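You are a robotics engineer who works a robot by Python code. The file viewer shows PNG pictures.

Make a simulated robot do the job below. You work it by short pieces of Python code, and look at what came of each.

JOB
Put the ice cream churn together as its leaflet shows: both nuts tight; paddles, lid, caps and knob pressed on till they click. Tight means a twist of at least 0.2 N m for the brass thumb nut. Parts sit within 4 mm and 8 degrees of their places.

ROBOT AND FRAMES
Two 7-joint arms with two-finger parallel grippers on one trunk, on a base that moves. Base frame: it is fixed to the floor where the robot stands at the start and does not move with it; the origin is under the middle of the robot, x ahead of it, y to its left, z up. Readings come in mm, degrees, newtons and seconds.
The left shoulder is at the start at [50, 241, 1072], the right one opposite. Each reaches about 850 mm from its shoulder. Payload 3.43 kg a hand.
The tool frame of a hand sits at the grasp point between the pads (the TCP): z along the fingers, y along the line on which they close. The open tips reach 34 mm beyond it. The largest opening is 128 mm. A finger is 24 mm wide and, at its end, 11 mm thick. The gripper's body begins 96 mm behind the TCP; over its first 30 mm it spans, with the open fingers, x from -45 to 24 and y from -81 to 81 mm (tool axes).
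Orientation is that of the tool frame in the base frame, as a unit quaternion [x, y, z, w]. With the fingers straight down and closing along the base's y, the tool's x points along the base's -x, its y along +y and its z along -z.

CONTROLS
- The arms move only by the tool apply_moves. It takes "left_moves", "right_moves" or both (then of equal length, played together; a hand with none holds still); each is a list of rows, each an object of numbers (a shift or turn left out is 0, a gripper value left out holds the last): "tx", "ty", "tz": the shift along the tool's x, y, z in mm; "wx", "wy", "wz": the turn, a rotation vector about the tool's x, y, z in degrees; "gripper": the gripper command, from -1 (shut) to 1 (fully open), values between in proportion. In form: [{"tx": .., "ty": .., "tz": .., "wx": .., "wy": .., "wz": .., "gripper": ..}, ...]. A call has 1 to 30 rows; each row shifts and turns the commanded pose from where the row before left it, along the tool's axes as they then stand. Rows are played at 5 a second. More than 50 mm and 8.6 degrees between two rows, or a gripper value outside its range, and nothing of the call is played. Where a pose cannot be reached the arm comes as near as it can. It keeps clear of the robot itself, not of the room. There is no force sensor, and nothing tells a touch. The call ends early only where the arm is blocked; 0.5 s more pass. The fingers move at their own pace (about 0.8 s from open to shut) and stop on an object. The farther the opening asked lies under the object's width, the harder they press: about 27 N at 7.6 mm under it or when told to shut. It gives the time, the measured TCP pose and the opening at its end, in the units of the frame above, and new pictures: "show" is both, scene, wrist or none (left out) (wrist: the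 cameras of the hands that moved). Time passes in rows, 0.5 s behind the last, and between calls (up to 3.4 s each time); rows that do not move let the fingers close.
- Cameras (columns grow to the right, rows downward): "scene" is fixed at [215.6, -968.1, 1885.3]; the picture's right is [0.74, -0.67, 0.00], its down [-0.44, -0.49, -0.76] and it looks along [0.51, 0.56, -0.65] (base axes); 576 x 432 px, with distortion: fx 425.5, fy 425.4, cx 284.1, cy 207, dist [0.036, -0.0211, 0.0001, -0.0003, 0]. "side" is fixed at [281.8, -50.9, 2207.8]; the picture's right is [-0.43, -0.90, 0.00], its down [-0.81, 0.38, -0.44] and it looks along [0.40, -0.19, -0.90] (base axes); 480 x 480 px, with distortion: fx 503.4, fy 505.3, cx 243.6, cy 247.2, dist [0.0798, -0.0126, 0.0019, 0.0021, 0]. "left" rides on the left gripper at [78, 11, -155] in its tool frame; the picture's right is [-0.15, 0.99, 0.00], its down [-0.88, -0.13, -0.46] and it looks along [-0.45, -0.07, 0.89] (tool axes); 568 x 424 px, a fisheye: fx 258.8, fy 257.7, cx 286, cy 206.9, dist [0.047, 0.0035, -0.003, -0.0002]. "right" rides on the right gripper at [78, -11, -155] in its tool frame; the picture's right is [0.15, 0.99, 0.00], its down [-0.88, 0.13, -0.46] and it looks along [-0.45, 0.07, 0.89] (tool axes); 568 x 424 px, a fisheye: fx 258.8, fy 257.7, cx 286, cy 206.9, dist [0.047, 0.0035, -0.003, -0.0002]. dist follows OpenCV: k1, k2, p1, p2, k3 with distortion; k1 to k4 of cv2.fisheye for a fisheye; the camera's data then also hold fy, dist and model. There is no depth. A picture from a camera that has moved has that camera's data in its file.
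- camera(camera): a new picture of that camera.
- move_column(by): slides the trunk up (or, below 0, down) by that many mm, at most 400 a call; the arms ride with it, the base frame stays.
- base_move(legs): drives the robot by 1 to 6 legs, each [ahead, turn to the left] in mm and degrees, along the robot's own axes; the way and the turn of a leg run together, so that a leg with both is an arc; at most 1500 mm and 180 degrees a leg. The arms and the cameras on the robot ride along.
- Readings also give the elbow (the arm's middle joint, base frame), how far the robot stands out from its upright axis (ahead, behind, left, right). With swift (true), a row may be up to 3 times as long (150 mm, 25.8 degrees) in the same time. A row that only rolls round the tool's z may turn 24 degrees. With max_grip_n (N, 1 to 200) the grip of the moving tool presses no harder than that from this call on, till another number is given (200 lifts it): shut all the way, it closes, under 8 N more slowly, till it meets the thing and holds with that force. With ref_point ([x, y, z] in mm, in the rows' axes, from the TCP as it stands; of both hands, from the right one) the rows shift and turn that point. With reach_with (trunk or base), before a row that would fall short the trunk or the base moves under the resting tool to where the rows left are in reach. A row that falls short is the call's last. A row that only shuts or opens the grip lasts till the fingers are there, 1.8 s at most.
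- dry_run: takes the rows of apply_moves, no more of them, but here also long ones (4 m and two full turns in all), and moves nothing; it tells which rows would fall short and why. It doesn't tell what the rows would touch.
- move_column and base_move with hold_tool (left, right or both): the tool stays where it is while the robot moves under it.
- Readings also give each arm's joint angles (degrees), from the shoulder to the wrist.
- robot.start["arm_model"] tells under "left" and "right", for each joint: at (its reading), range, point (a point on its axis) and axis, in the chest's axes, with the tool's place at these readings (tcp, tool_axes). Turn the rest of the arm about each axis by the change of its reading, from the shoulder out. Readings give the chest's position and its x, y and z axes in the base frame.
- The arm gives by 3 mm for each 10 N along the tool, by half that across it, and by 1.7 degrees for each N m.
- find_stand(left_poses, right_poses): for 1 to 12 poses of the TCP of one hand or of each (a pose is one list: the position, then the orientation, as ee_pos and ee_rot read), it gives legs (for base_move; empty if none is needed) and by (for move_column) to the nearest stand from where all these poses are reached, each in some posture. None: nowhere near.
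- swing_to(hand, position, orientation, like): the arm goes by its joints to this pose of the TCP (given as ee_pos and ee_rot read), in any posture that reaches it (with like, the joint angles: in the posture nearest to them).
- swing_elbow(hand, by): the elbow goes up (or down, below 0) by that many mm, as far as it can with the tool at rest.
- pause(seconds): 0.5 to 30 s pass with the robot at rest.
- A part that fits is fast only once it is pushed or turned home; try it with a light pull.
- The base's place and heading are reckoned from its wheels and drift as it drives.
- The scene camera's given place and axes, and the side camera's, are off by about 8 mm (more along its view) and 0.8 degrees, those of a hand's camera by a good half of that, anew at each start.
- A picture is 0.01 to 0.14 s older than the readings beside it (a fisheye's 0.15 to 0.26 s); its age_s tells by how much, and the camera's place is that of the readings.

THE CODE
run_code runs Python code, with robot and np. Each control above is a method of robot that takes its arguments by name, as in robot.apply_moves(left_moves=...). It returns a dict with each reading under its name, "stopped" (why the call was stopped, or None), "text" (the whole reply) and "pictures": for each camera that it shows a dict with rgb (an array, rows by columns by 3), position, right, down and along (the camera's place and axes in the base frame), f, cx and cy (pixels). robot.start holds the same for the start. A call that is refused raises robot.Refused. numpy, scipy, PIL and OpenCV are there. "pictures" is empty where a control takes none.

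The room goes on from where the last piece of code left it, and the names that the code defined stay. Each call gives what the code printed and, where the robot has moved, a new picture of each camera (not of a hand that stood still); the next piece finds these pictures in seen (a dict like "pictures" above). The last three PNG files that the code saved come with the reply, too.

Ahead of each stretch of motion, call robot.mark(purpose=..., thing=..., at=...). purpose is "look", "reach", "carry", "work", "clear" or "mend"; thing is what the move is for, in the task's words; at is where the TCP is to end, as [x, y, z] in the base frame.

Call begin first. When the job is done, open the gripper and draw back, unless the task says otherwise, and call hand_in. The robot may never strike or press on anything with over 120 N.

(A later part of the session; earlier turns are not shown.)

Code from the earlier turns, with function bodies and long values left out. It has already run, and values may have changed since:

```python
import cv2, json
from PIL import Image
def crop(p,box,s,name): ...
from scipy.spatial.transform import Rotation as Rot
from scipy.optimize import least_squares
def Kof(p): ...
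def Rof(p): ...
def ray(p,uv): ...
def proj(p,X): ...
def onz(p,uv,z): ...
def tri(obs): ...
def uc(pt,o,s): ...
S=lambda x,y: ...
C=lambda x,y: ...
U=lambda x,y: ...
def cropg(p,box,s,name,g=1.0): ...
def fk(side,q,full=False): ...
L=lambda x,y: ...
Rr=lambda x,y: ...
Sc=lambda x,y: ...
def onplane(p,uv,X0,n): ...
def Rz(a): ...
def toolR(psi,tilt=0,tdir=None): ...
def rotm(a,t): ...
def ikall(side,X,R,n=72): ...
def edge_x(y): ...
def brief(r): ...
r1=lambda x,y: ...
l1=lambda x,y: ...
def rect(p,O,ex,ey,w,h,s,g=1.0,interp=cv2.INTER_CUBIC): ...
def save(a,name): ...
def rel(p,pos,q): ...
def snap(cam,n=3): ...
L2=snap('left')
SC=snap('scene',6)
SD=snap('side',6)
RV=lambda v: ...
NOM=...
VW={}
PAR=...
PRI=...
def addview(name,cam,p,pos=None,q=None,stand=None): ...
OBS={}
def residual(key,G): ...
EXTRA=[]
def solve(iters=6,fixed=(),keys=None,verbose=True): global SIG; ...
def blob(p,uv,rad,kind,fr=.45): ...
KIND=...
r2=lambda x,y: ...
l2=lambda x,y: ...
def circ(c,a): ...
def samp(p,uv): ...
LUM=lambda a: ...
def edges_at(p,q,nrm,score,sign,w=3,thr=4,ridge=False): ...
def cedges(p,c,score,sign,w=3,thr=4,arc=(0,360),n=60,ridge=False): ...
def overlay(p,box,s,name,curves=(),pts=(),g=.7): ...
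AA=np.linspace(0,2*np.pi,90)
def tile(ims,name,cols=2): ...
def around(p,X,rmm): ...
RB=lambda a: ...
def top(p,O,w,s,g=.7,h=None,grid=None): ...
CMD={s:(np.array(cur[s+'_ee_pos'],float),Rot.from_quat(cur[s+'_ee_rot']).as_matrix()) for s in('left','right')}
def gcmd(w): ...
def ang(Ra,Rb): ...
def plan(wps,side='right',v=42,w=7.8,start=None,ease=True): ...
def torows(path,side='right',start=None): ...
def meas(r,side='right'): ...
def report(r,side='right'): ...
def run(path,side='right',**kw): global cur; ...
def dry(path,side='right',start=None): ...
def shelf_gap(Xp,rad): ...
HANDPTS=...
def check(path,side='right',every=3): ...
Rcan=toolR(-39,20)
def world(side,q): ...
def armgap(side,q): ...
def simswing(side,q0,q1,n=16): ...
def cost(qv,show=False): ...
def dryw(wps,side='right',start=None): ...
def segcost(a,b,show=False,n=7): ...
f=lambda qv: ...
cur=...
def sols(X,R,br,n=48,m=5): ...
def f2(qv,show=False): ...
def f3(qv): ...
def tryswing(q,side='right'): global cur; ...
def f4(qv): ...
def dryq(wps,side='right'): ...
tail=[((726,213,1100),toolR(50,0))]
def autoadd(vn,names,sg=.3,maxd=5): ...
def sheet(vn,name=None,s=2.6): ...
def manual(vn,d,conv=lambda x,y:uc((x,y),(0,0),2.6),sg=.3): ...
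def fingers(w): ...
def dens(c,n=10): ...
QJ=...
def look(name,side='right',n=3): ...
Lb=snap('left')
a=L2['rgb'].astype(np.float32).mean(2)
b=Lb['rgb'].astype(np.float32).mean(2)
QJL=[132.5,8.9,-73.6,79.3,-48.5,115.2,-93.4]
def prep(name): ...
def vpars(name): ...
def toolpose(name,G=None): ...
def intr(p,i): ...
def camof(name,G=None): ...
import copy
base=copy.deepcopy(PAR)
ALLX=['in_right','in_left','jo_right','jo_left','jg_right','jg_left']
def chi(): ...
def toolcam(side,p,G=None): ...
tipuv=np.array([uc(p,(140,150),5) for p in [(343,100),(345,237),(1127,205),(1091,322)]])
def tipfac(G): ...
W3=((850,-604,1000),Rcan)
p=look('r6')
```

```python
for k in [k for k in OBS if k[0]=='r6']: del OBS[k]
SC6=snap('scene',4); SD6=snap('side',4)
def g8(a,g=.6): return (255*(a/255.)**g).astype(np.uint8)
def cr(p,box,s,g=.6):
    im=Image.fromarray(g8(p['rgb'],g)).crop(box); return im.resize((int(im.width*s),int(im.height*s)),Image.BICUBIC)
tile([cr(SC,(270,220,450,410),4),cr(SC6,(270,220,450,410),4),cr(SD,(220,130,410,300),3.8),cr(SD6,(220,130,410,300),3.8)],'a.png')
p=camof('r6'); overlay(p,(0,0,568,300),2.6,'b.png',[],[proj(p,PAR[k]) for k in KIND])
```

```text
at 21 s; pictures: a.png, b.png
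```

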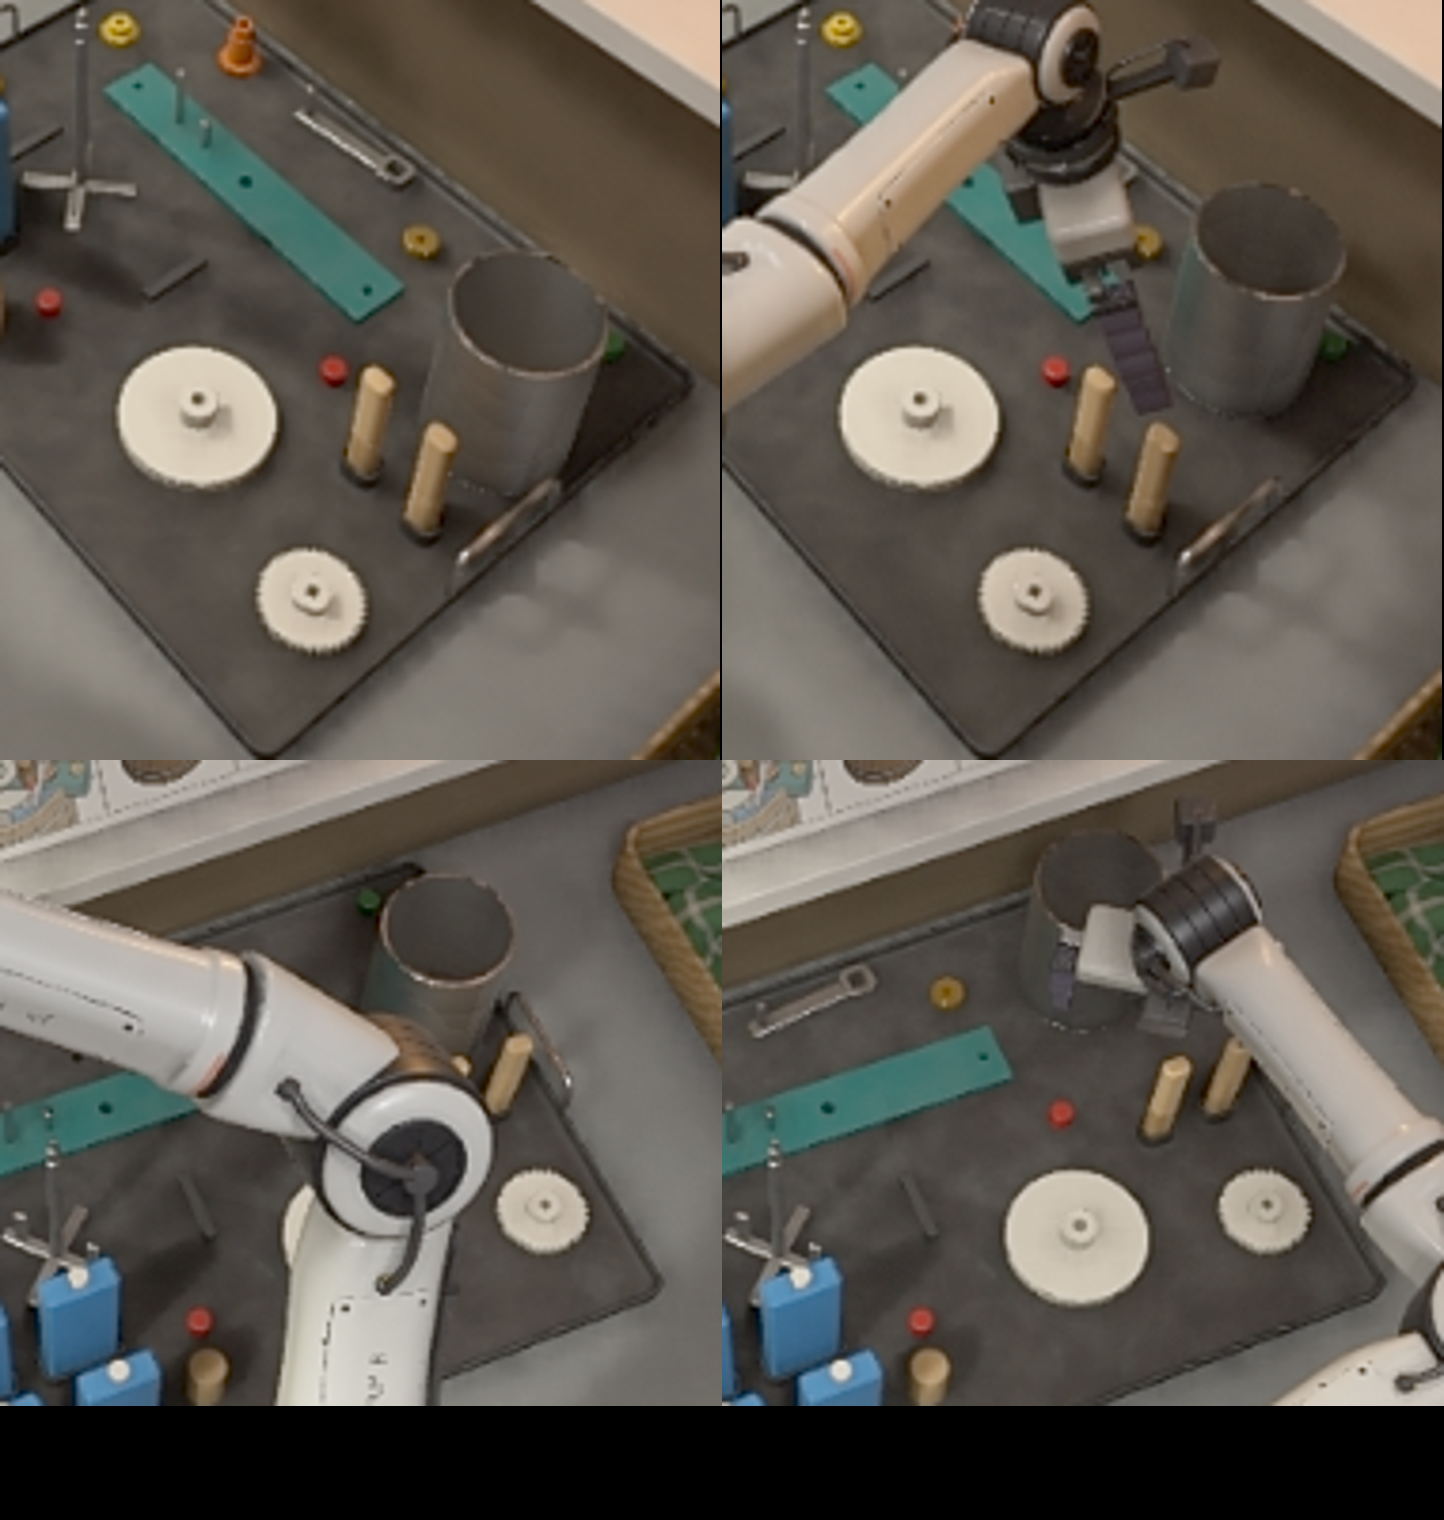

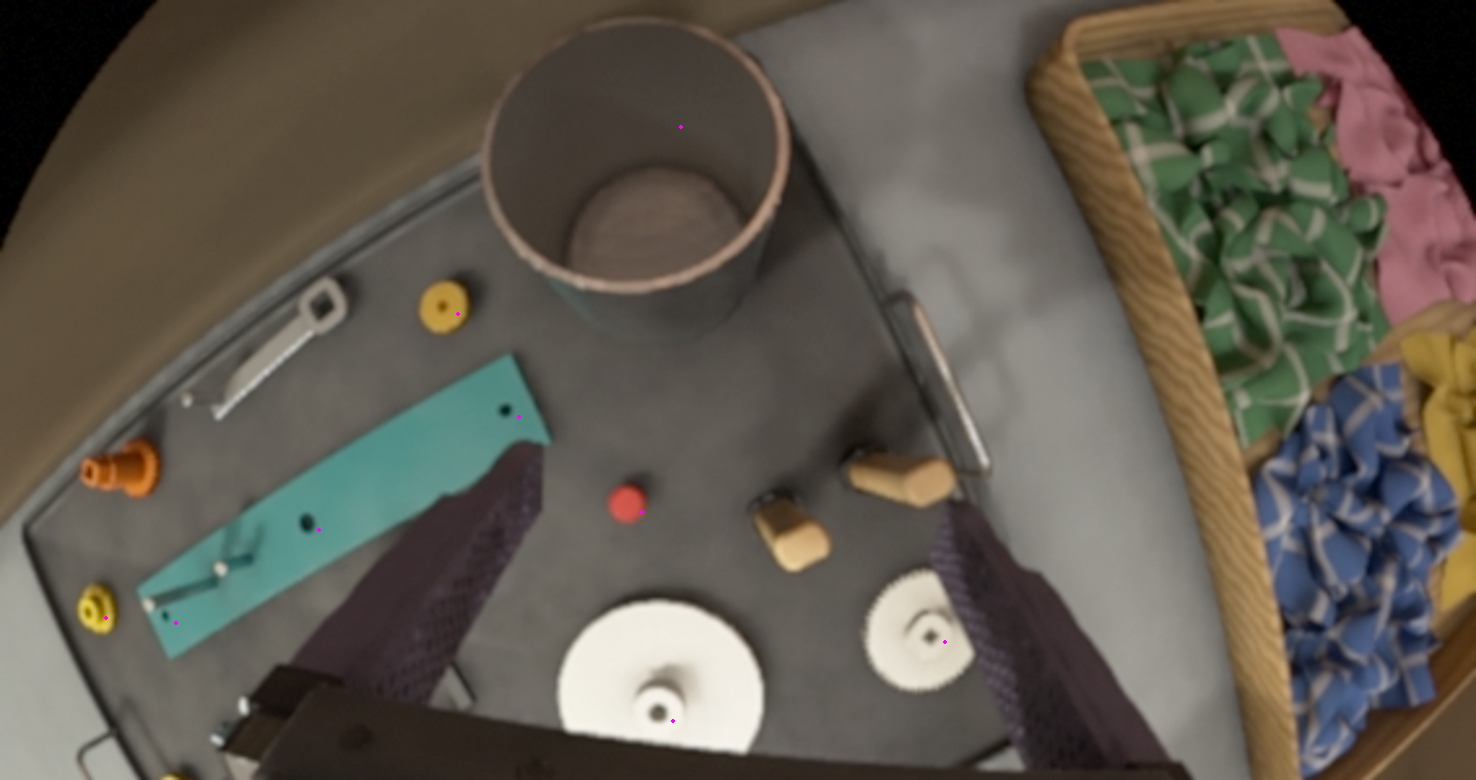

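```python
def baseshift(ref=None):
    Lb=snap('left'); a=(ref or L2)['rgb'].astype(np.float32).mean(2); b=Lb['rgb'].astype(np.float32).mean(2)
    print('left cam shift',[np.round(cv2.phaseCorrelate(a[y0:y1,x0:x1].copy(),b[y0:y1,x0:x1].copy())[0],2) for y0,y1,x0,x1 in [(90,190,120,220),(60,160,250,350),(180,250,490,560)]]); return Lb
Lb=baseshift(); print(cur['robot x, y, heading'])
manual('r6',dict(nutR=(444,307),red1=(627,504),bh_R=(505,410),bh_mid=(307,523),bh_L=(166,616),yellow=(96,608),lid=(658,712),gear=(931,636)))
p=camof('r6'); c=onz(p,uc((636,152),(0,0),2.6),958); PAR['canrim2']=np.r_[c,51.3]
solve(5,verbose=False); p=camof('r6'); c=onz(p,uc((636,152),(0,0),2.6),958); PAR['canrim2']=np.r_[c,51.3]
addview('scene6','scene',SC6)
for w in(4,2):
    for vn in('r6','scene6'): OBS[(vn,'canrim2')]=(cedges(camof(vn),PAR['canrim2'],LUM,1,w=w,thr=3,n=48,ridge=True),.6)
    solve(4,verbose=(w==2))
print(PAR['jo_right'],PAR['jg_right'],chi())
for k in PAR:
    if k.startswith('n_r'): print(k,PAR[k],toolpose(k[2:])[0]-VW[k[2:]]['X'])
for k in ['iceNL','lid','green','rimo','canrim','canrim2']: print(k,PAR[k],SIG[k])
sheet('r6','a.png')
```

```text
left cam shift [array([ 0.21, -0.15]), array([ 0.15, -0.21]), array([-0.05, -0.17])]
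[235.6, -142.9, 48.3]
c_side [-3.09 -1.83  2.41  0.07  0.44  0.3 ] +- [3.33 3.48 3.55 0.14 0.15 0.21]
c_scene [ 8.83 -8.51  0.65 -0.25  0.31  0.04] +- [3.96 3.1  3.31 0.13 0.14 0.22]
he_right [ 8.24 -1.26 -2.3   0.04 -0.36  0.13] +- [0.57 0.67 0.95 0.16 0.15 0.23]
st1 [-1.54 -1.55 -0.63] +- [1.   1.2  0.11]
he_left [-0.8   0.07 -0.01 -0.07 -0.1   0.  ] +- [2.76 2.63 2.67 0.39 0.38 0.4 ]
st0 [-7.95 -0.69  0.63] +- [2.95 3.32 0.28]
rms px 0.20559973249009836 worst [(('l2', 'tabc'), 0.75), (('r3', 'rimi'), 0.73), (('r0', 'tabc'), 0.63), (('l2', 'studL'), 0.63), (('scene6', 'canrim2'), 0.61), (('l1', 'tabc'), 0.52), (('side', 'studL'), 0.5), (('r1', 'canrim'), 0.47)]
[-0.08  0.01 -0.13  0.39 -0.37 -0.1  -0.6 ] [ 0.16 -0.43  0.29  0.01  0.06 -0.2  -0.45] (np.float64(273.4276417545444), np.float64(53.423269497341344))
n_r0 [-0.17  0.22  0.14  0.09  0.02  0.06] [-4.77 -1.33 -3.26]
n_r1 [ 0.25 -0.21 -0.59 -0.03 -0.02 -0.1 ] [ 0.96 -7.9  -4.  ]
n_r2 [ 0.13  0.01 -0.45 -0.02 -0.04  0.23] [ 2.75 -0.83 -3.85]
n_r3 [ 0.19 -0.51  0.85  0.04 -0.09 -0.32] [ 1.42  0.61 -1.89]
n_r4 [-0.17  1.08 -0.4   0.06 -0.    0.11] [ 0.93  3.91 -3.37]
n_r5 [ 0.64  0.23 -0.23  0.04  0.03  0.07] [ 2.95  4.32 -3.02]
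n_r6 [-2.75 -2.24  2.31 -0.27  0.6   0.25] [ 0.39  2.55 -0.43]
iceNL [ 698.84 -185.39  975.81] [1.33 1.27 1.92]
lid [ 768.98 -515.7   844.82] [1.36 1.65 2.1 ]
green [1042.39 -676.49  825.98] [2.33 2.97 3.22]
rimo [707.4   75.6  989.74 121.23] [1.96 1.63 1.92 0.4 ]
canrim [ 922.9  -663.61  956.14   51.4 ] [1.6  2.18 2.21 0.23]
canrim2 [ 980.71 -635.4   958.16   50.69] [1.64 2.26 2.29 0.31]
at 21 s; pictures: a.png
```

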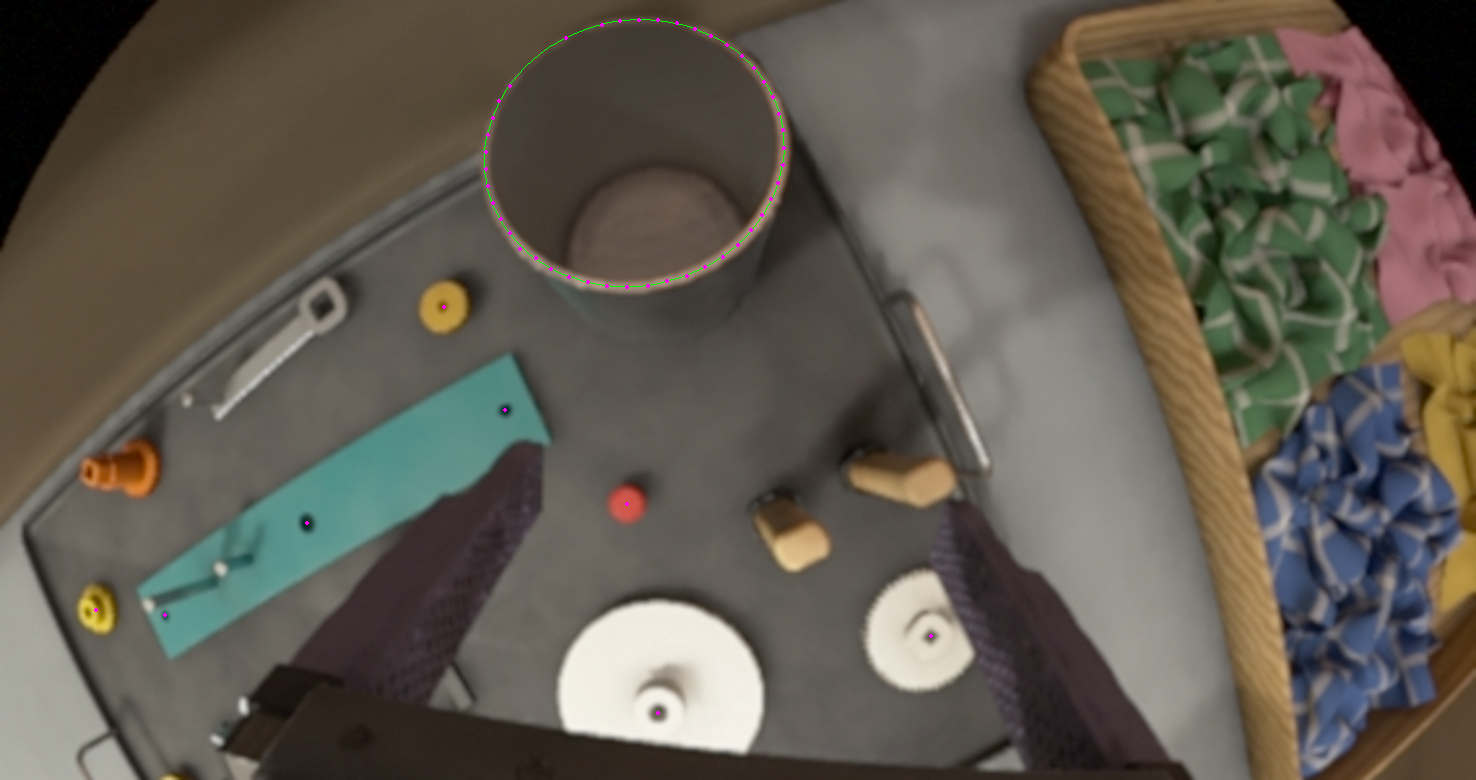

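```python
for k in PRI:
    if k.startswith('n_'): PRI[k]=np.array([1.5,1.5,1.5,.3,.3,.3])
def look(name,side='right',n=3):
    p=snap(side,n); v=addview(name,side,p,cur[side+'_ee_pos'],cur[side+'_ee_rot']); v['q']=np.array(cur[side+'_joint angles']); v['w']=cur[side+'_gripper_width']; v['cur']={k:x for k,x in cur.items() if k!='pictures'}
    v['cmd']=(CMD[side][0].copy(),CMD[side][1].copy())
    PRI['n_'+name]=np.array([1.5,1.5,1.5,.3,.3,.3]); return camof(name)
VW['r6']['cmd']=CMD['right']
solve(4,verbose=False)
def tocmd(vn,X,R):
    """command that should bring the true tool pose to X,R, from the error seen in view vn"""
    Xt,Rt=toolpose(vn); Xc,Rc=VW[vn]['cmd']; return np.array(X,float)+(Xc-Xt),Rc@Rt.T@R
Rcan=toolR(-35,20); c=PAR['canrim2']; can=np.array([c[0],c[1],c[2]-18]); d=np.array([np.cos(np.radians(-35)),np.sin(np.radians(-35)),0])
robot.mark(purpose='reach',thing='can',at=[float(x) for x in can])
path=plan([tocmd('r6',can-d*62+[0,0,50],Rcan)]); dry(path); run(path); p=look('r7'); print(autoadd('r7',['nutR','red1','bh_R','bh_mid','bh_L'],maxd=9))
OBS[('r7','canrim2')]=(cedges(p,PAR['canrim2'],LUM,1,w=9,thr=3,n=48,ridge=True),.6); sheet('r7','a.png')
```

```text
3 rows; every row is in reach
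t 22.0 stopped None pos [ 929.2 -604.   988. ] err [-2.3  -0.77 -2.05] rerr [ 0.35  0.02 -0.16] open 128.2 q [81.3, 120.7, -81.4, 75.2, -98.3, 76.1, 41.6] elbow [559.1, -556.2, 1197.0] chestz 1171.7
['nutR', 'red1', 'bh_R', 'bh_mid', 'bh_L']
at 22 s; pictures: scene, right, side, a.png
```

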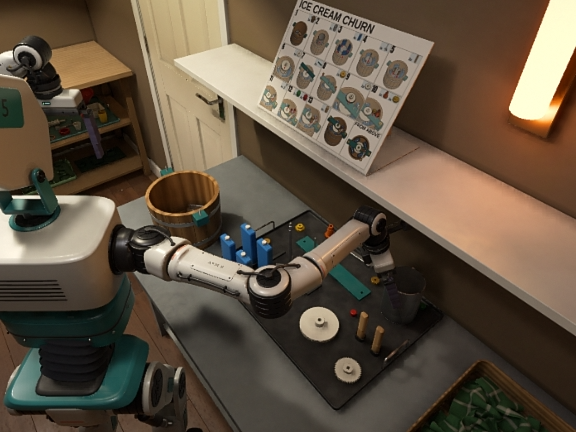

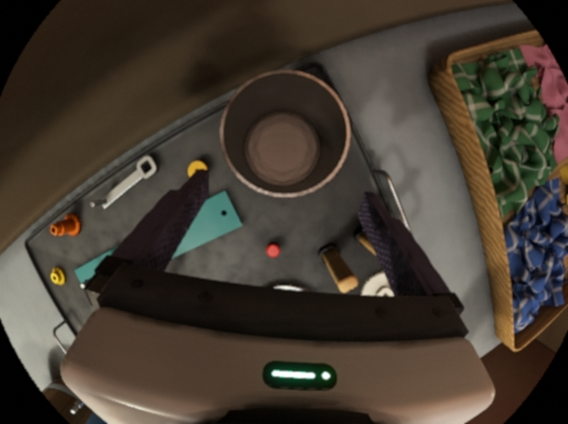

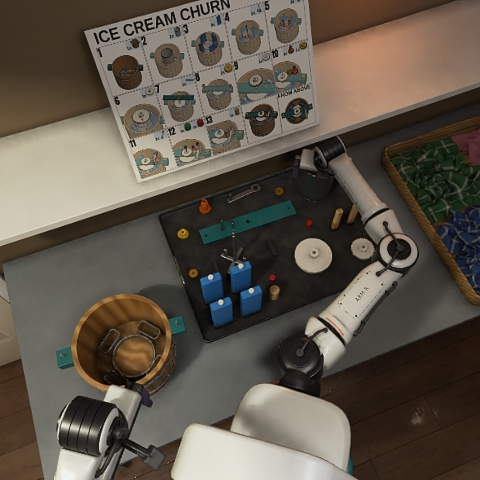

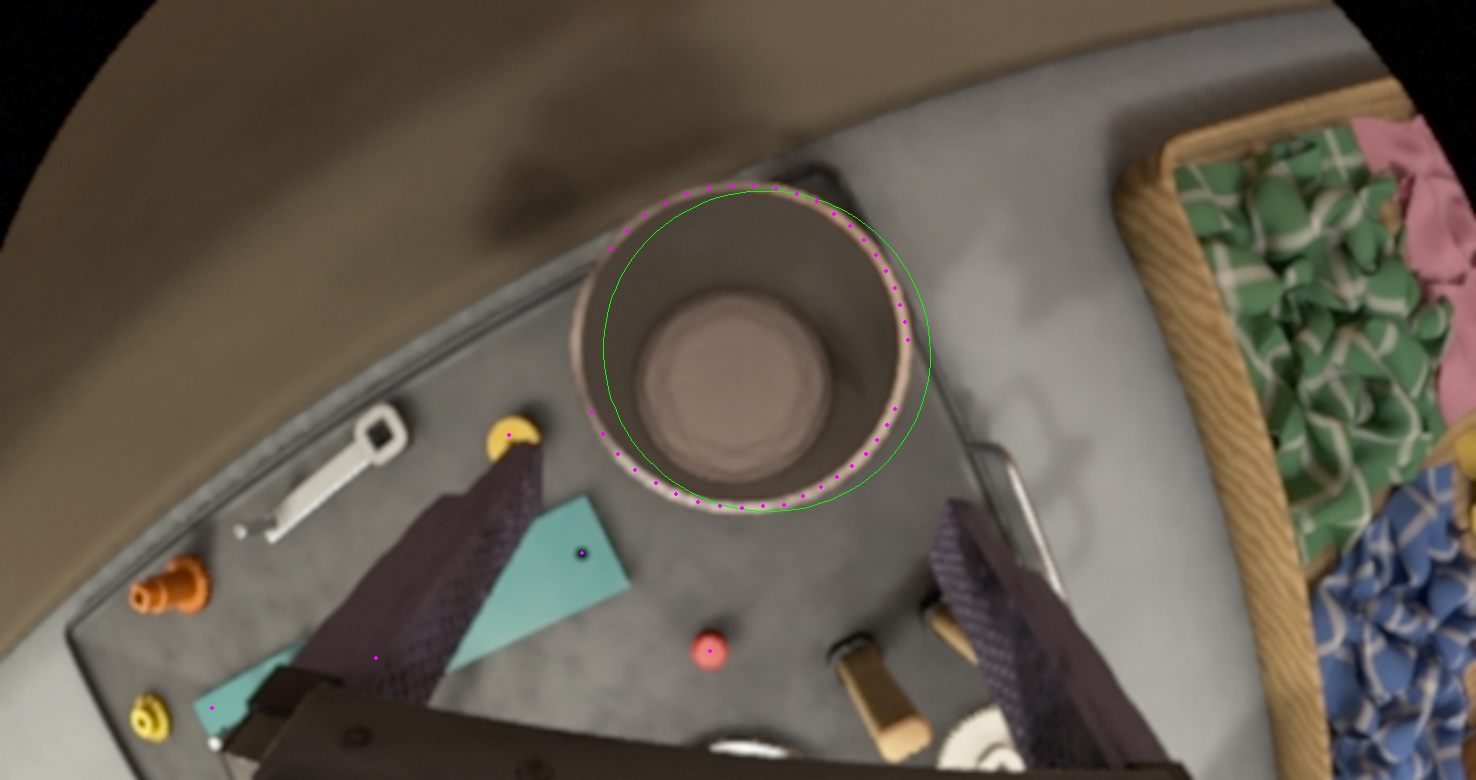

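```python
for k in('nutR','bh_mid','bh_L'): del OBS[('r7',k)]
manual('r7',dict(yellow=(150,717)))
solve(3,verbose=False)
OBS[('r7','canrim2')]=(cedges(camof('r7'),PAR['canrim2'],LUM,1,w=3,thr=3,n=48,ridge=True),.6)
solve(3)
for k in PAR:
    if k.startswith('n_r'): print(k,PAR[k],toolpose(k[2:])[0]-VW[k[2:]]['X'])
Xt,Rt=toolpose('r7'); c=PAR['canrim2']; print(c,Xt,Rt.T@(c[:3]-Xt))
can=np.array([c[0],c[1],c[2]-18])
path=plan([tocmd('r7',can,Rcan)]); dry(path)
```

```text
c_side [-2.68 -2.75  1.77  0.1   0.44  0.4 ] +- [3.51 3.63 3.69 0.15 0.15 0.23]
c_scene [ 9.86 -8.73  0.32 -0.23  0.3   0.11] +- [4.25 3.15 3.35 0.13 0.14 0.24]
he_right [ 7.88 -1.29 -2.12 -0.05 -0.33  0.19] +- [0.66 0.83 0.98 0.19 0.18 0.23]
st1 [-1.54 -2.07 -0.54] +- [1.48 1.8  0.2 ]
he_left [-0.65  0.03 -0.13 -0.08 -0.09 -0.02] +- [2.91 2.79 2.78 0.4  0.39 0.4 ]
st0 [-7.83 -1.68  0.54] +- [3.97 4.06 0.38]
rms px 0.2059762595839509 worst [(('l2', 'tabc'), 0.8), (('r3', 'rimi'), 0.72), (('r6', 'nutR'), 0.7), (('l2', 'studL'), 0.63), (('scene6', 'canrim2'), 0.55), (('side', 'studL'), 0.49), (('r6', 'red1'), 0.48), (('r1', 'canrim'), 0.46)]
n_r0 [-0.32  0.11  0.23  0.17  0.08  0.14] [-4.58 -2.66 -2.83]
n_r1 [ 0.09 -0.57 -0.99 -0.12 -0.09 -0.21] [ 1.2  -7.66 -4.04]
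n_r2 [ 0.02 -0.07 -0.75 -0.12 -0.09  0.23] [ 3.   -0.51 -3.81]
n_r3 [ 0.07 -0.43  1.13  0.15 -0.3  -0.35] [ 1.19  0.95 -2.04]
n_r4 [ 0.55  1.95 -0.31  0.12 -0.09  0.23] [ 1.24  4.97 -3.65]
n_r5 [ 1.94  1.21 -0.5   0.2   0.07  0.39] [ 3.96  5.23 -3.14]
n_r6 [-0.54  0.43  2.3  -0.3   0.75  0.9 ] [ 2.24  4.28 -0.02]
n_r7 [-1.91 -2.35 -1.17  0.28 -0.44 -1.07] [ 0.4   0.83 -3.4 ]
[ 983.58 -633.49  955.55   51.23] [ 929.6  -603.17  984.6 ] [47.23 -7.48 48.9 ]
3 rows; every row is in reach
at 22 s; pictures: scene, side
```

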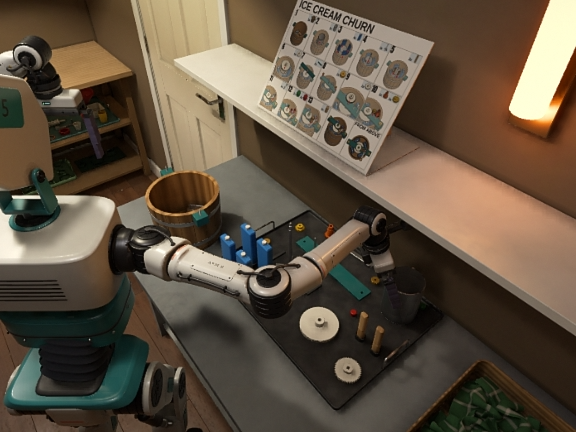

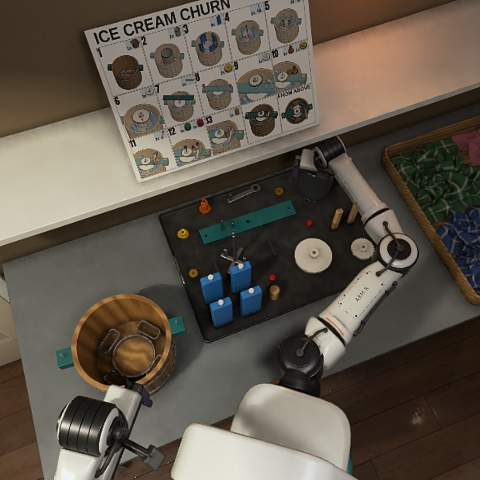

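```python
Xg,Rg=tocmd('r7',can,Rcan); Xm=(CMD['right'][0]+Xg)/2+Rcan[:,1]*(-3)+[0,0,5]
run(plan([(Xm,CMD['right'][1]),(Xg,CMD['right'][1])],v=32)); p=look('r8')
def fitcirc_tool(vn,c0,score=LUM,sign=1,ws=(10,4,2),ridge=True,thr=3,fixr=True,n=60,arc=(0,360),fixz=False):
    """fit a level circle in view vn (camera pose held); returns world circle, edge points"""
    p=camof(vn); c=np.array(c0,float)
    for w in ws:
        e=cedges(p,c,score,sign,w=w,thr=thr,n=n,ridge=ridge,arc=arc); OBS[(vn,'_t')]=(e,1.)
        free=[0,1]+([] if fixz else [2])+([] if fixr else [3])
        def f(x):
            G=dict(PAR); cc=c.copy(); cc[free]=x; G['_t']=cc; return residual((vn,'_t'),G)
        o=least_squares(f,c[free],loss='cauchy',f_scale=.5); c[free]=o.x; del OBS[(vn,'_t')]
    return c,e,np.median(np.abs(o.fun))
c,e,m=fitcirc_tool('r8',PAR['canrim2']); Xt,Rt=toolpose('r8'); print(c,m,len(e),'in tool',Rt.T@(c[:3]-Xt),'wanted',Rcan.T@[0,0,18])
overlay(p,(0,0,568,300),2.6,'a.png',[circ(c,AA)],[e])
```

```text
t 23.3 stopped None pos [ 986.2 -633.7  941. ] err [ 0.71 -0.16 -2.01] rerr [ 0.35  0.02 -0.16] open 128.2 q [82.6, 106.7, -90.1, 49.2, -92.5, 67.6, 29.6] elbow [625.6, -519.4, 1183.7] chestz 1171.8
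[ 981.   -632.1   957.19   51.23] 0.30826853000429016 49 in tool [  1.19   3.91 -18.82] wanted [  6.16   0.   -16.91]
at 23 s; pictures: scene, right, side, a.png
```

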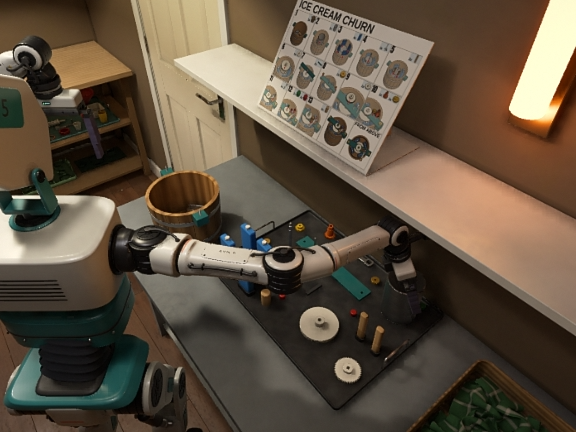

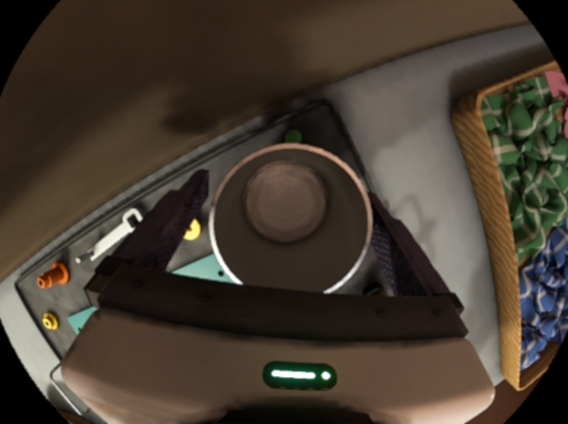

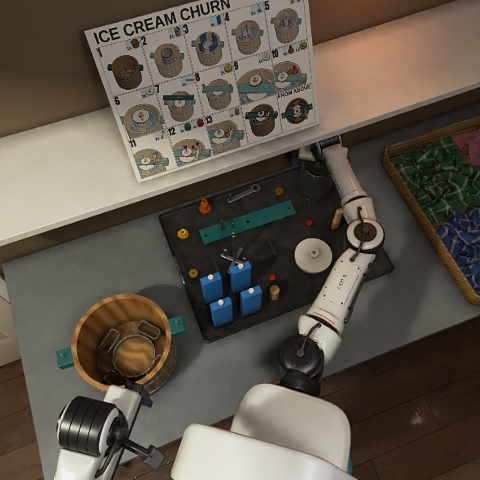

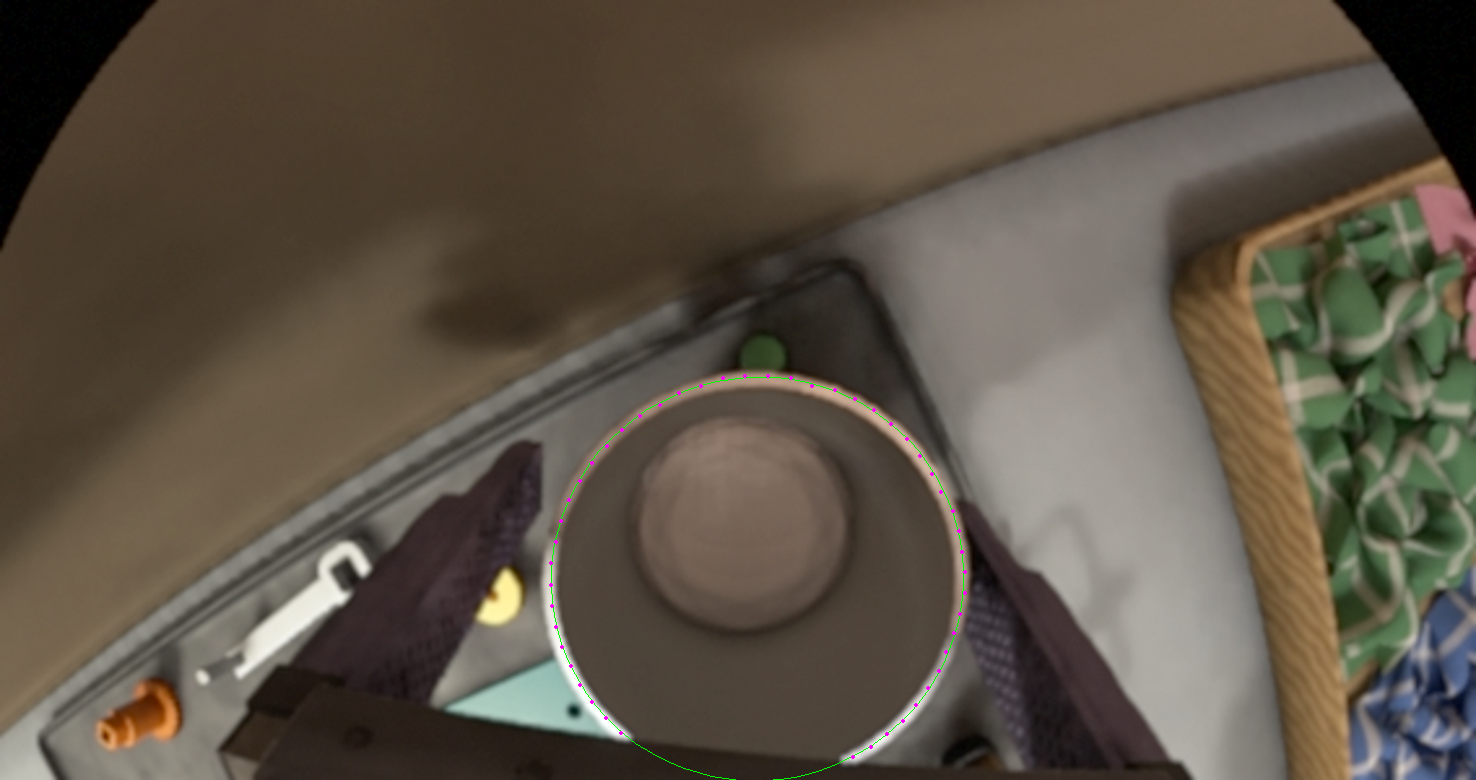

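```python
manual('r8',dict(yellow=(130,835),bh_R=(575,711)) if False else dict(bh_R=(575,711)))
OBS[('r8','canrim2')]=(e,.6); 
p=camof('r8'); uv=proj(p,PAR['yellow']); OBS[('r8','yellow')]=(blob(p,(50,321),8,'yel'),.5); OBS[('r8','green')]=(np.array(uc((763,355),(0,0),2.6)),.7)
solve(3,verbose=False); print(PAR['n_r8'])
X,R=CMD['right']; Xn=X+R@np.array([-4.5,3.5,0])
run([(Xn,R,gcmd(120))]+[(Xn,R,-1.)]); p=look('r9')
c,e,m=fitcirc_tool('r9',PAR['canrim2']); Xt,Rt=toolpose('r9'); print(c,m,len(e),'in tool',Rt.T@(c[:3]-Xt))
```

```text
[ 1.56 -0.58 -1.01  0.15 -0.18 -0.46]
t 24.9 stopped None pos [ 979.3 -634.3  939.5] err [-0.73 -0.5  -1.87] rerr [ 0.12  0.1  -0.09] open 104.1 q [82.2, 108.4, -90.6, 52.1, -92.6, 67.1, 31.1] elbow [618.4, -525.7, 1184.3] chestz 1171.7
[ 978.78 -631.03  957.37   51.11] 0.3538649112723472 49 in tool [  4.5    0.15 -18.8 ]
at 25 s; pictures: scene, right, side
```

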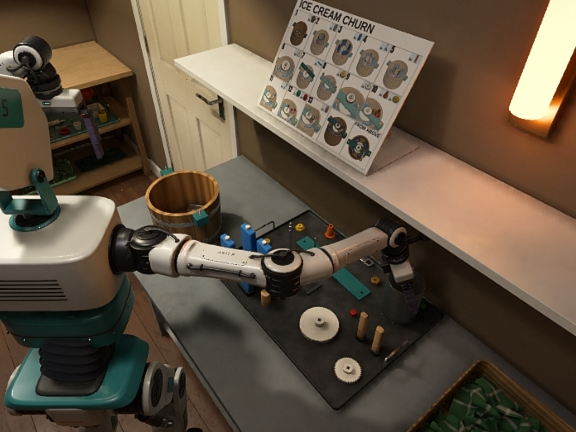

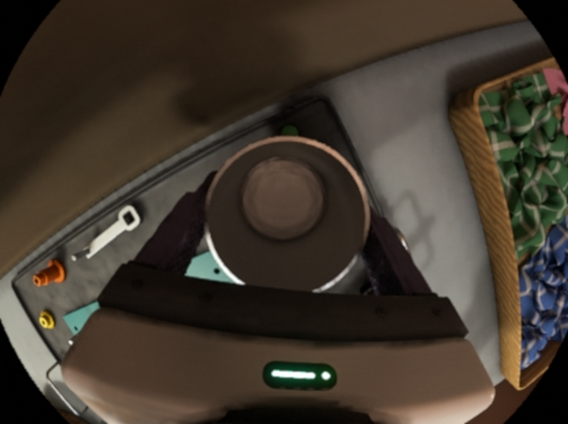

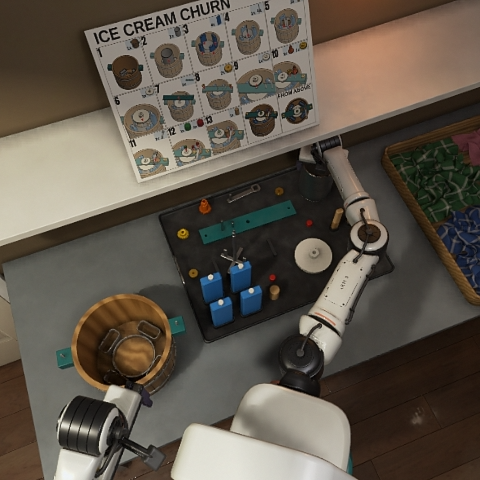

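```python
HANDPTS[8:,0]=110
X,R=CMD['right']
wp=[(X+[-4,3,38],R),((885,-535,995),toolR(-15,20)),((785,-440,1050),toolR(25,20)),((752,-365,1125),toolR(50,20)),((745,-130,1140),toolR(70,20)),((707,70,1135),toolR(70,20))]
path=plan(wp); check(path,every=2)
pp=[(x,R_) for x,R_,g in path]; print(len(pp),dryq(pp[:28][::1]+[pp[-1]]+tail) if len(pp)<=28 else dryq(pp[::2]+[pp[-1]]+tail))
```

```text
0 [ 979. -633.  966.] wrist gap 46 hand gap 39 n 85 (array([111.,  57.,  92.,  53.,  79.,  63., -26.]), 51, array([ 745., -339., 1225.]))
2 [ 937. -590.  989.] wrist gap 23 hand gap 80 n 85 (array([116.,  45.,  88.,  75.,  83.,  65., -49.]), 50, array([ 744., -285., 1262.]))
4 [ 883. -533.  996.] wrist gap 26 hand gap 73 n 71 (array([118.,  34.,  87.,  96., -93., -67., 108.]), 48, array([ 733., -229., 1288.]))
6 [ 839. -495. 1012.] wrist gap 48 hand gap 57 n 43 (array([117.,  29.,  83., 108., -91., -77.,  87.]), 36, array([ 726., -203., 1293.]))
8 [ 803. -462. 1033.] wrist gap 72 hand gap 35 n 27 (array([125.,  24.,  79., 115., -98., -80.,  70.]), 29, array([ 704., -194., 1332.]))
10 [ 775. -424. 1066.] wrist gap 88 hand gap 33 n 23 (array([ 125.,   19.,   74.,  118., -104.,  -89.,   57.]), 26, array([ 690., -170., 1340.]))
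12 [ 754. -380. 1119.] wrist gap 97 hand gap 51 n 24 (array([ 143.,    5.,   76.,  118., -123.,  -82.,   57.]), 26, array([ 603., -164., 1420.]))
14 [ 749. -307. 1132.] wrist gap 95 hand gap 53 n 21 (array([ 132.,   -4.,   74.,  122., -119.,  -94.,   52.]), 19, array([ 598.,  -94., 1382.]))
16 [ 748. -227. 1138.] wrist gap 93 hand gap 51 n 25 (array([ 62., 122., -33., 123., -59.,  88.,   0.]), 21, array([ 564., -540., 1258.]))
18 [ 746. -146. 1140.] wrist gap 92 hand gap 52 n 16 (array([ 34., 118.,  -9., 122., -56.,  79.,   3.]), 22, array([ 610., -496., 1302.]))
20 [ 738.  -66. 1140.] wrist gap 102 hand gap 63 n 20 (array([ -2., 114.,  27., 118., -62.,  79.,  16.]), 26, array([ 670., -434., 1307.]))
22 [ 722.   13. 1138.] wrist gap 123 hand gap 84 n 22 (array([ 129.,   62., -100.,  113.,  -73.,   88.,   30.]), 27, array([ 730., -347., 1271.]))
24 [ 707.   70. 1135.] wrist gap 141 hand gap 102 n 26 (array([ 131.,   51., -106.,  107.,  -72.,   82.,   33.]), 33, array([ 727., -298., 1303.]))
25 every row is in reach
at 25 s; pictures: scene, side
```

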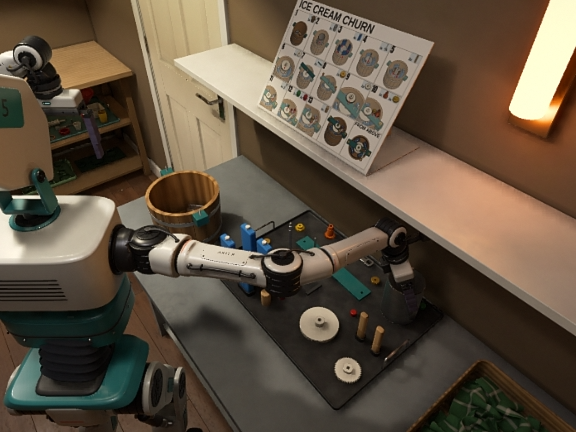

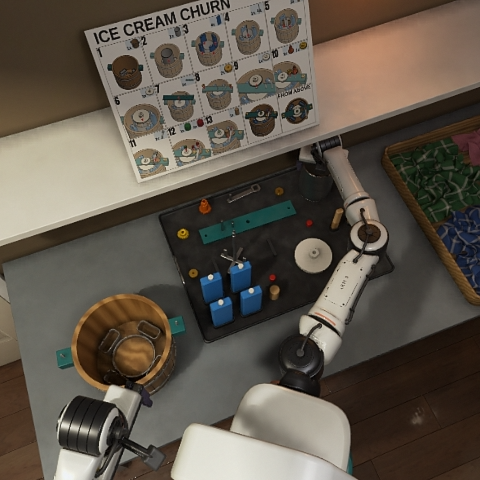

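```python
robot.mark(purpose='carry',thing='can',at=[707,75,950])
wp[3]=((752,-372,1130),toolR(50,20))
run(plan(wp)); p=look('r10'); Lb=look('l10','left')
overlay(p,(0,0,568,300),2.6,'a.png',[circ(PAR['rimo'],AA),circ(PAR['rimi'],AA)],[])
overlay(Lb,(100,100,330,300),5,'b.png',[circ(PAR['rimo'],AA),circ(PAR['rimi'],AA)],[])
```

```text
t 30.4 stopped None pos [ 710.3   70.5 1133.3] err [ 3.3  0.5 -1.7] rerr [ 0.17 -0.09 -0.27] open 103.6 q [95.0, 48.8, -61.0, 107.2, -89.4, 104.3, 36.3] elbow [758.3, -252.4, 1204.7] chestz 1171.6
at 30 s; pictures: scene, right, side, a.png, b.png
```

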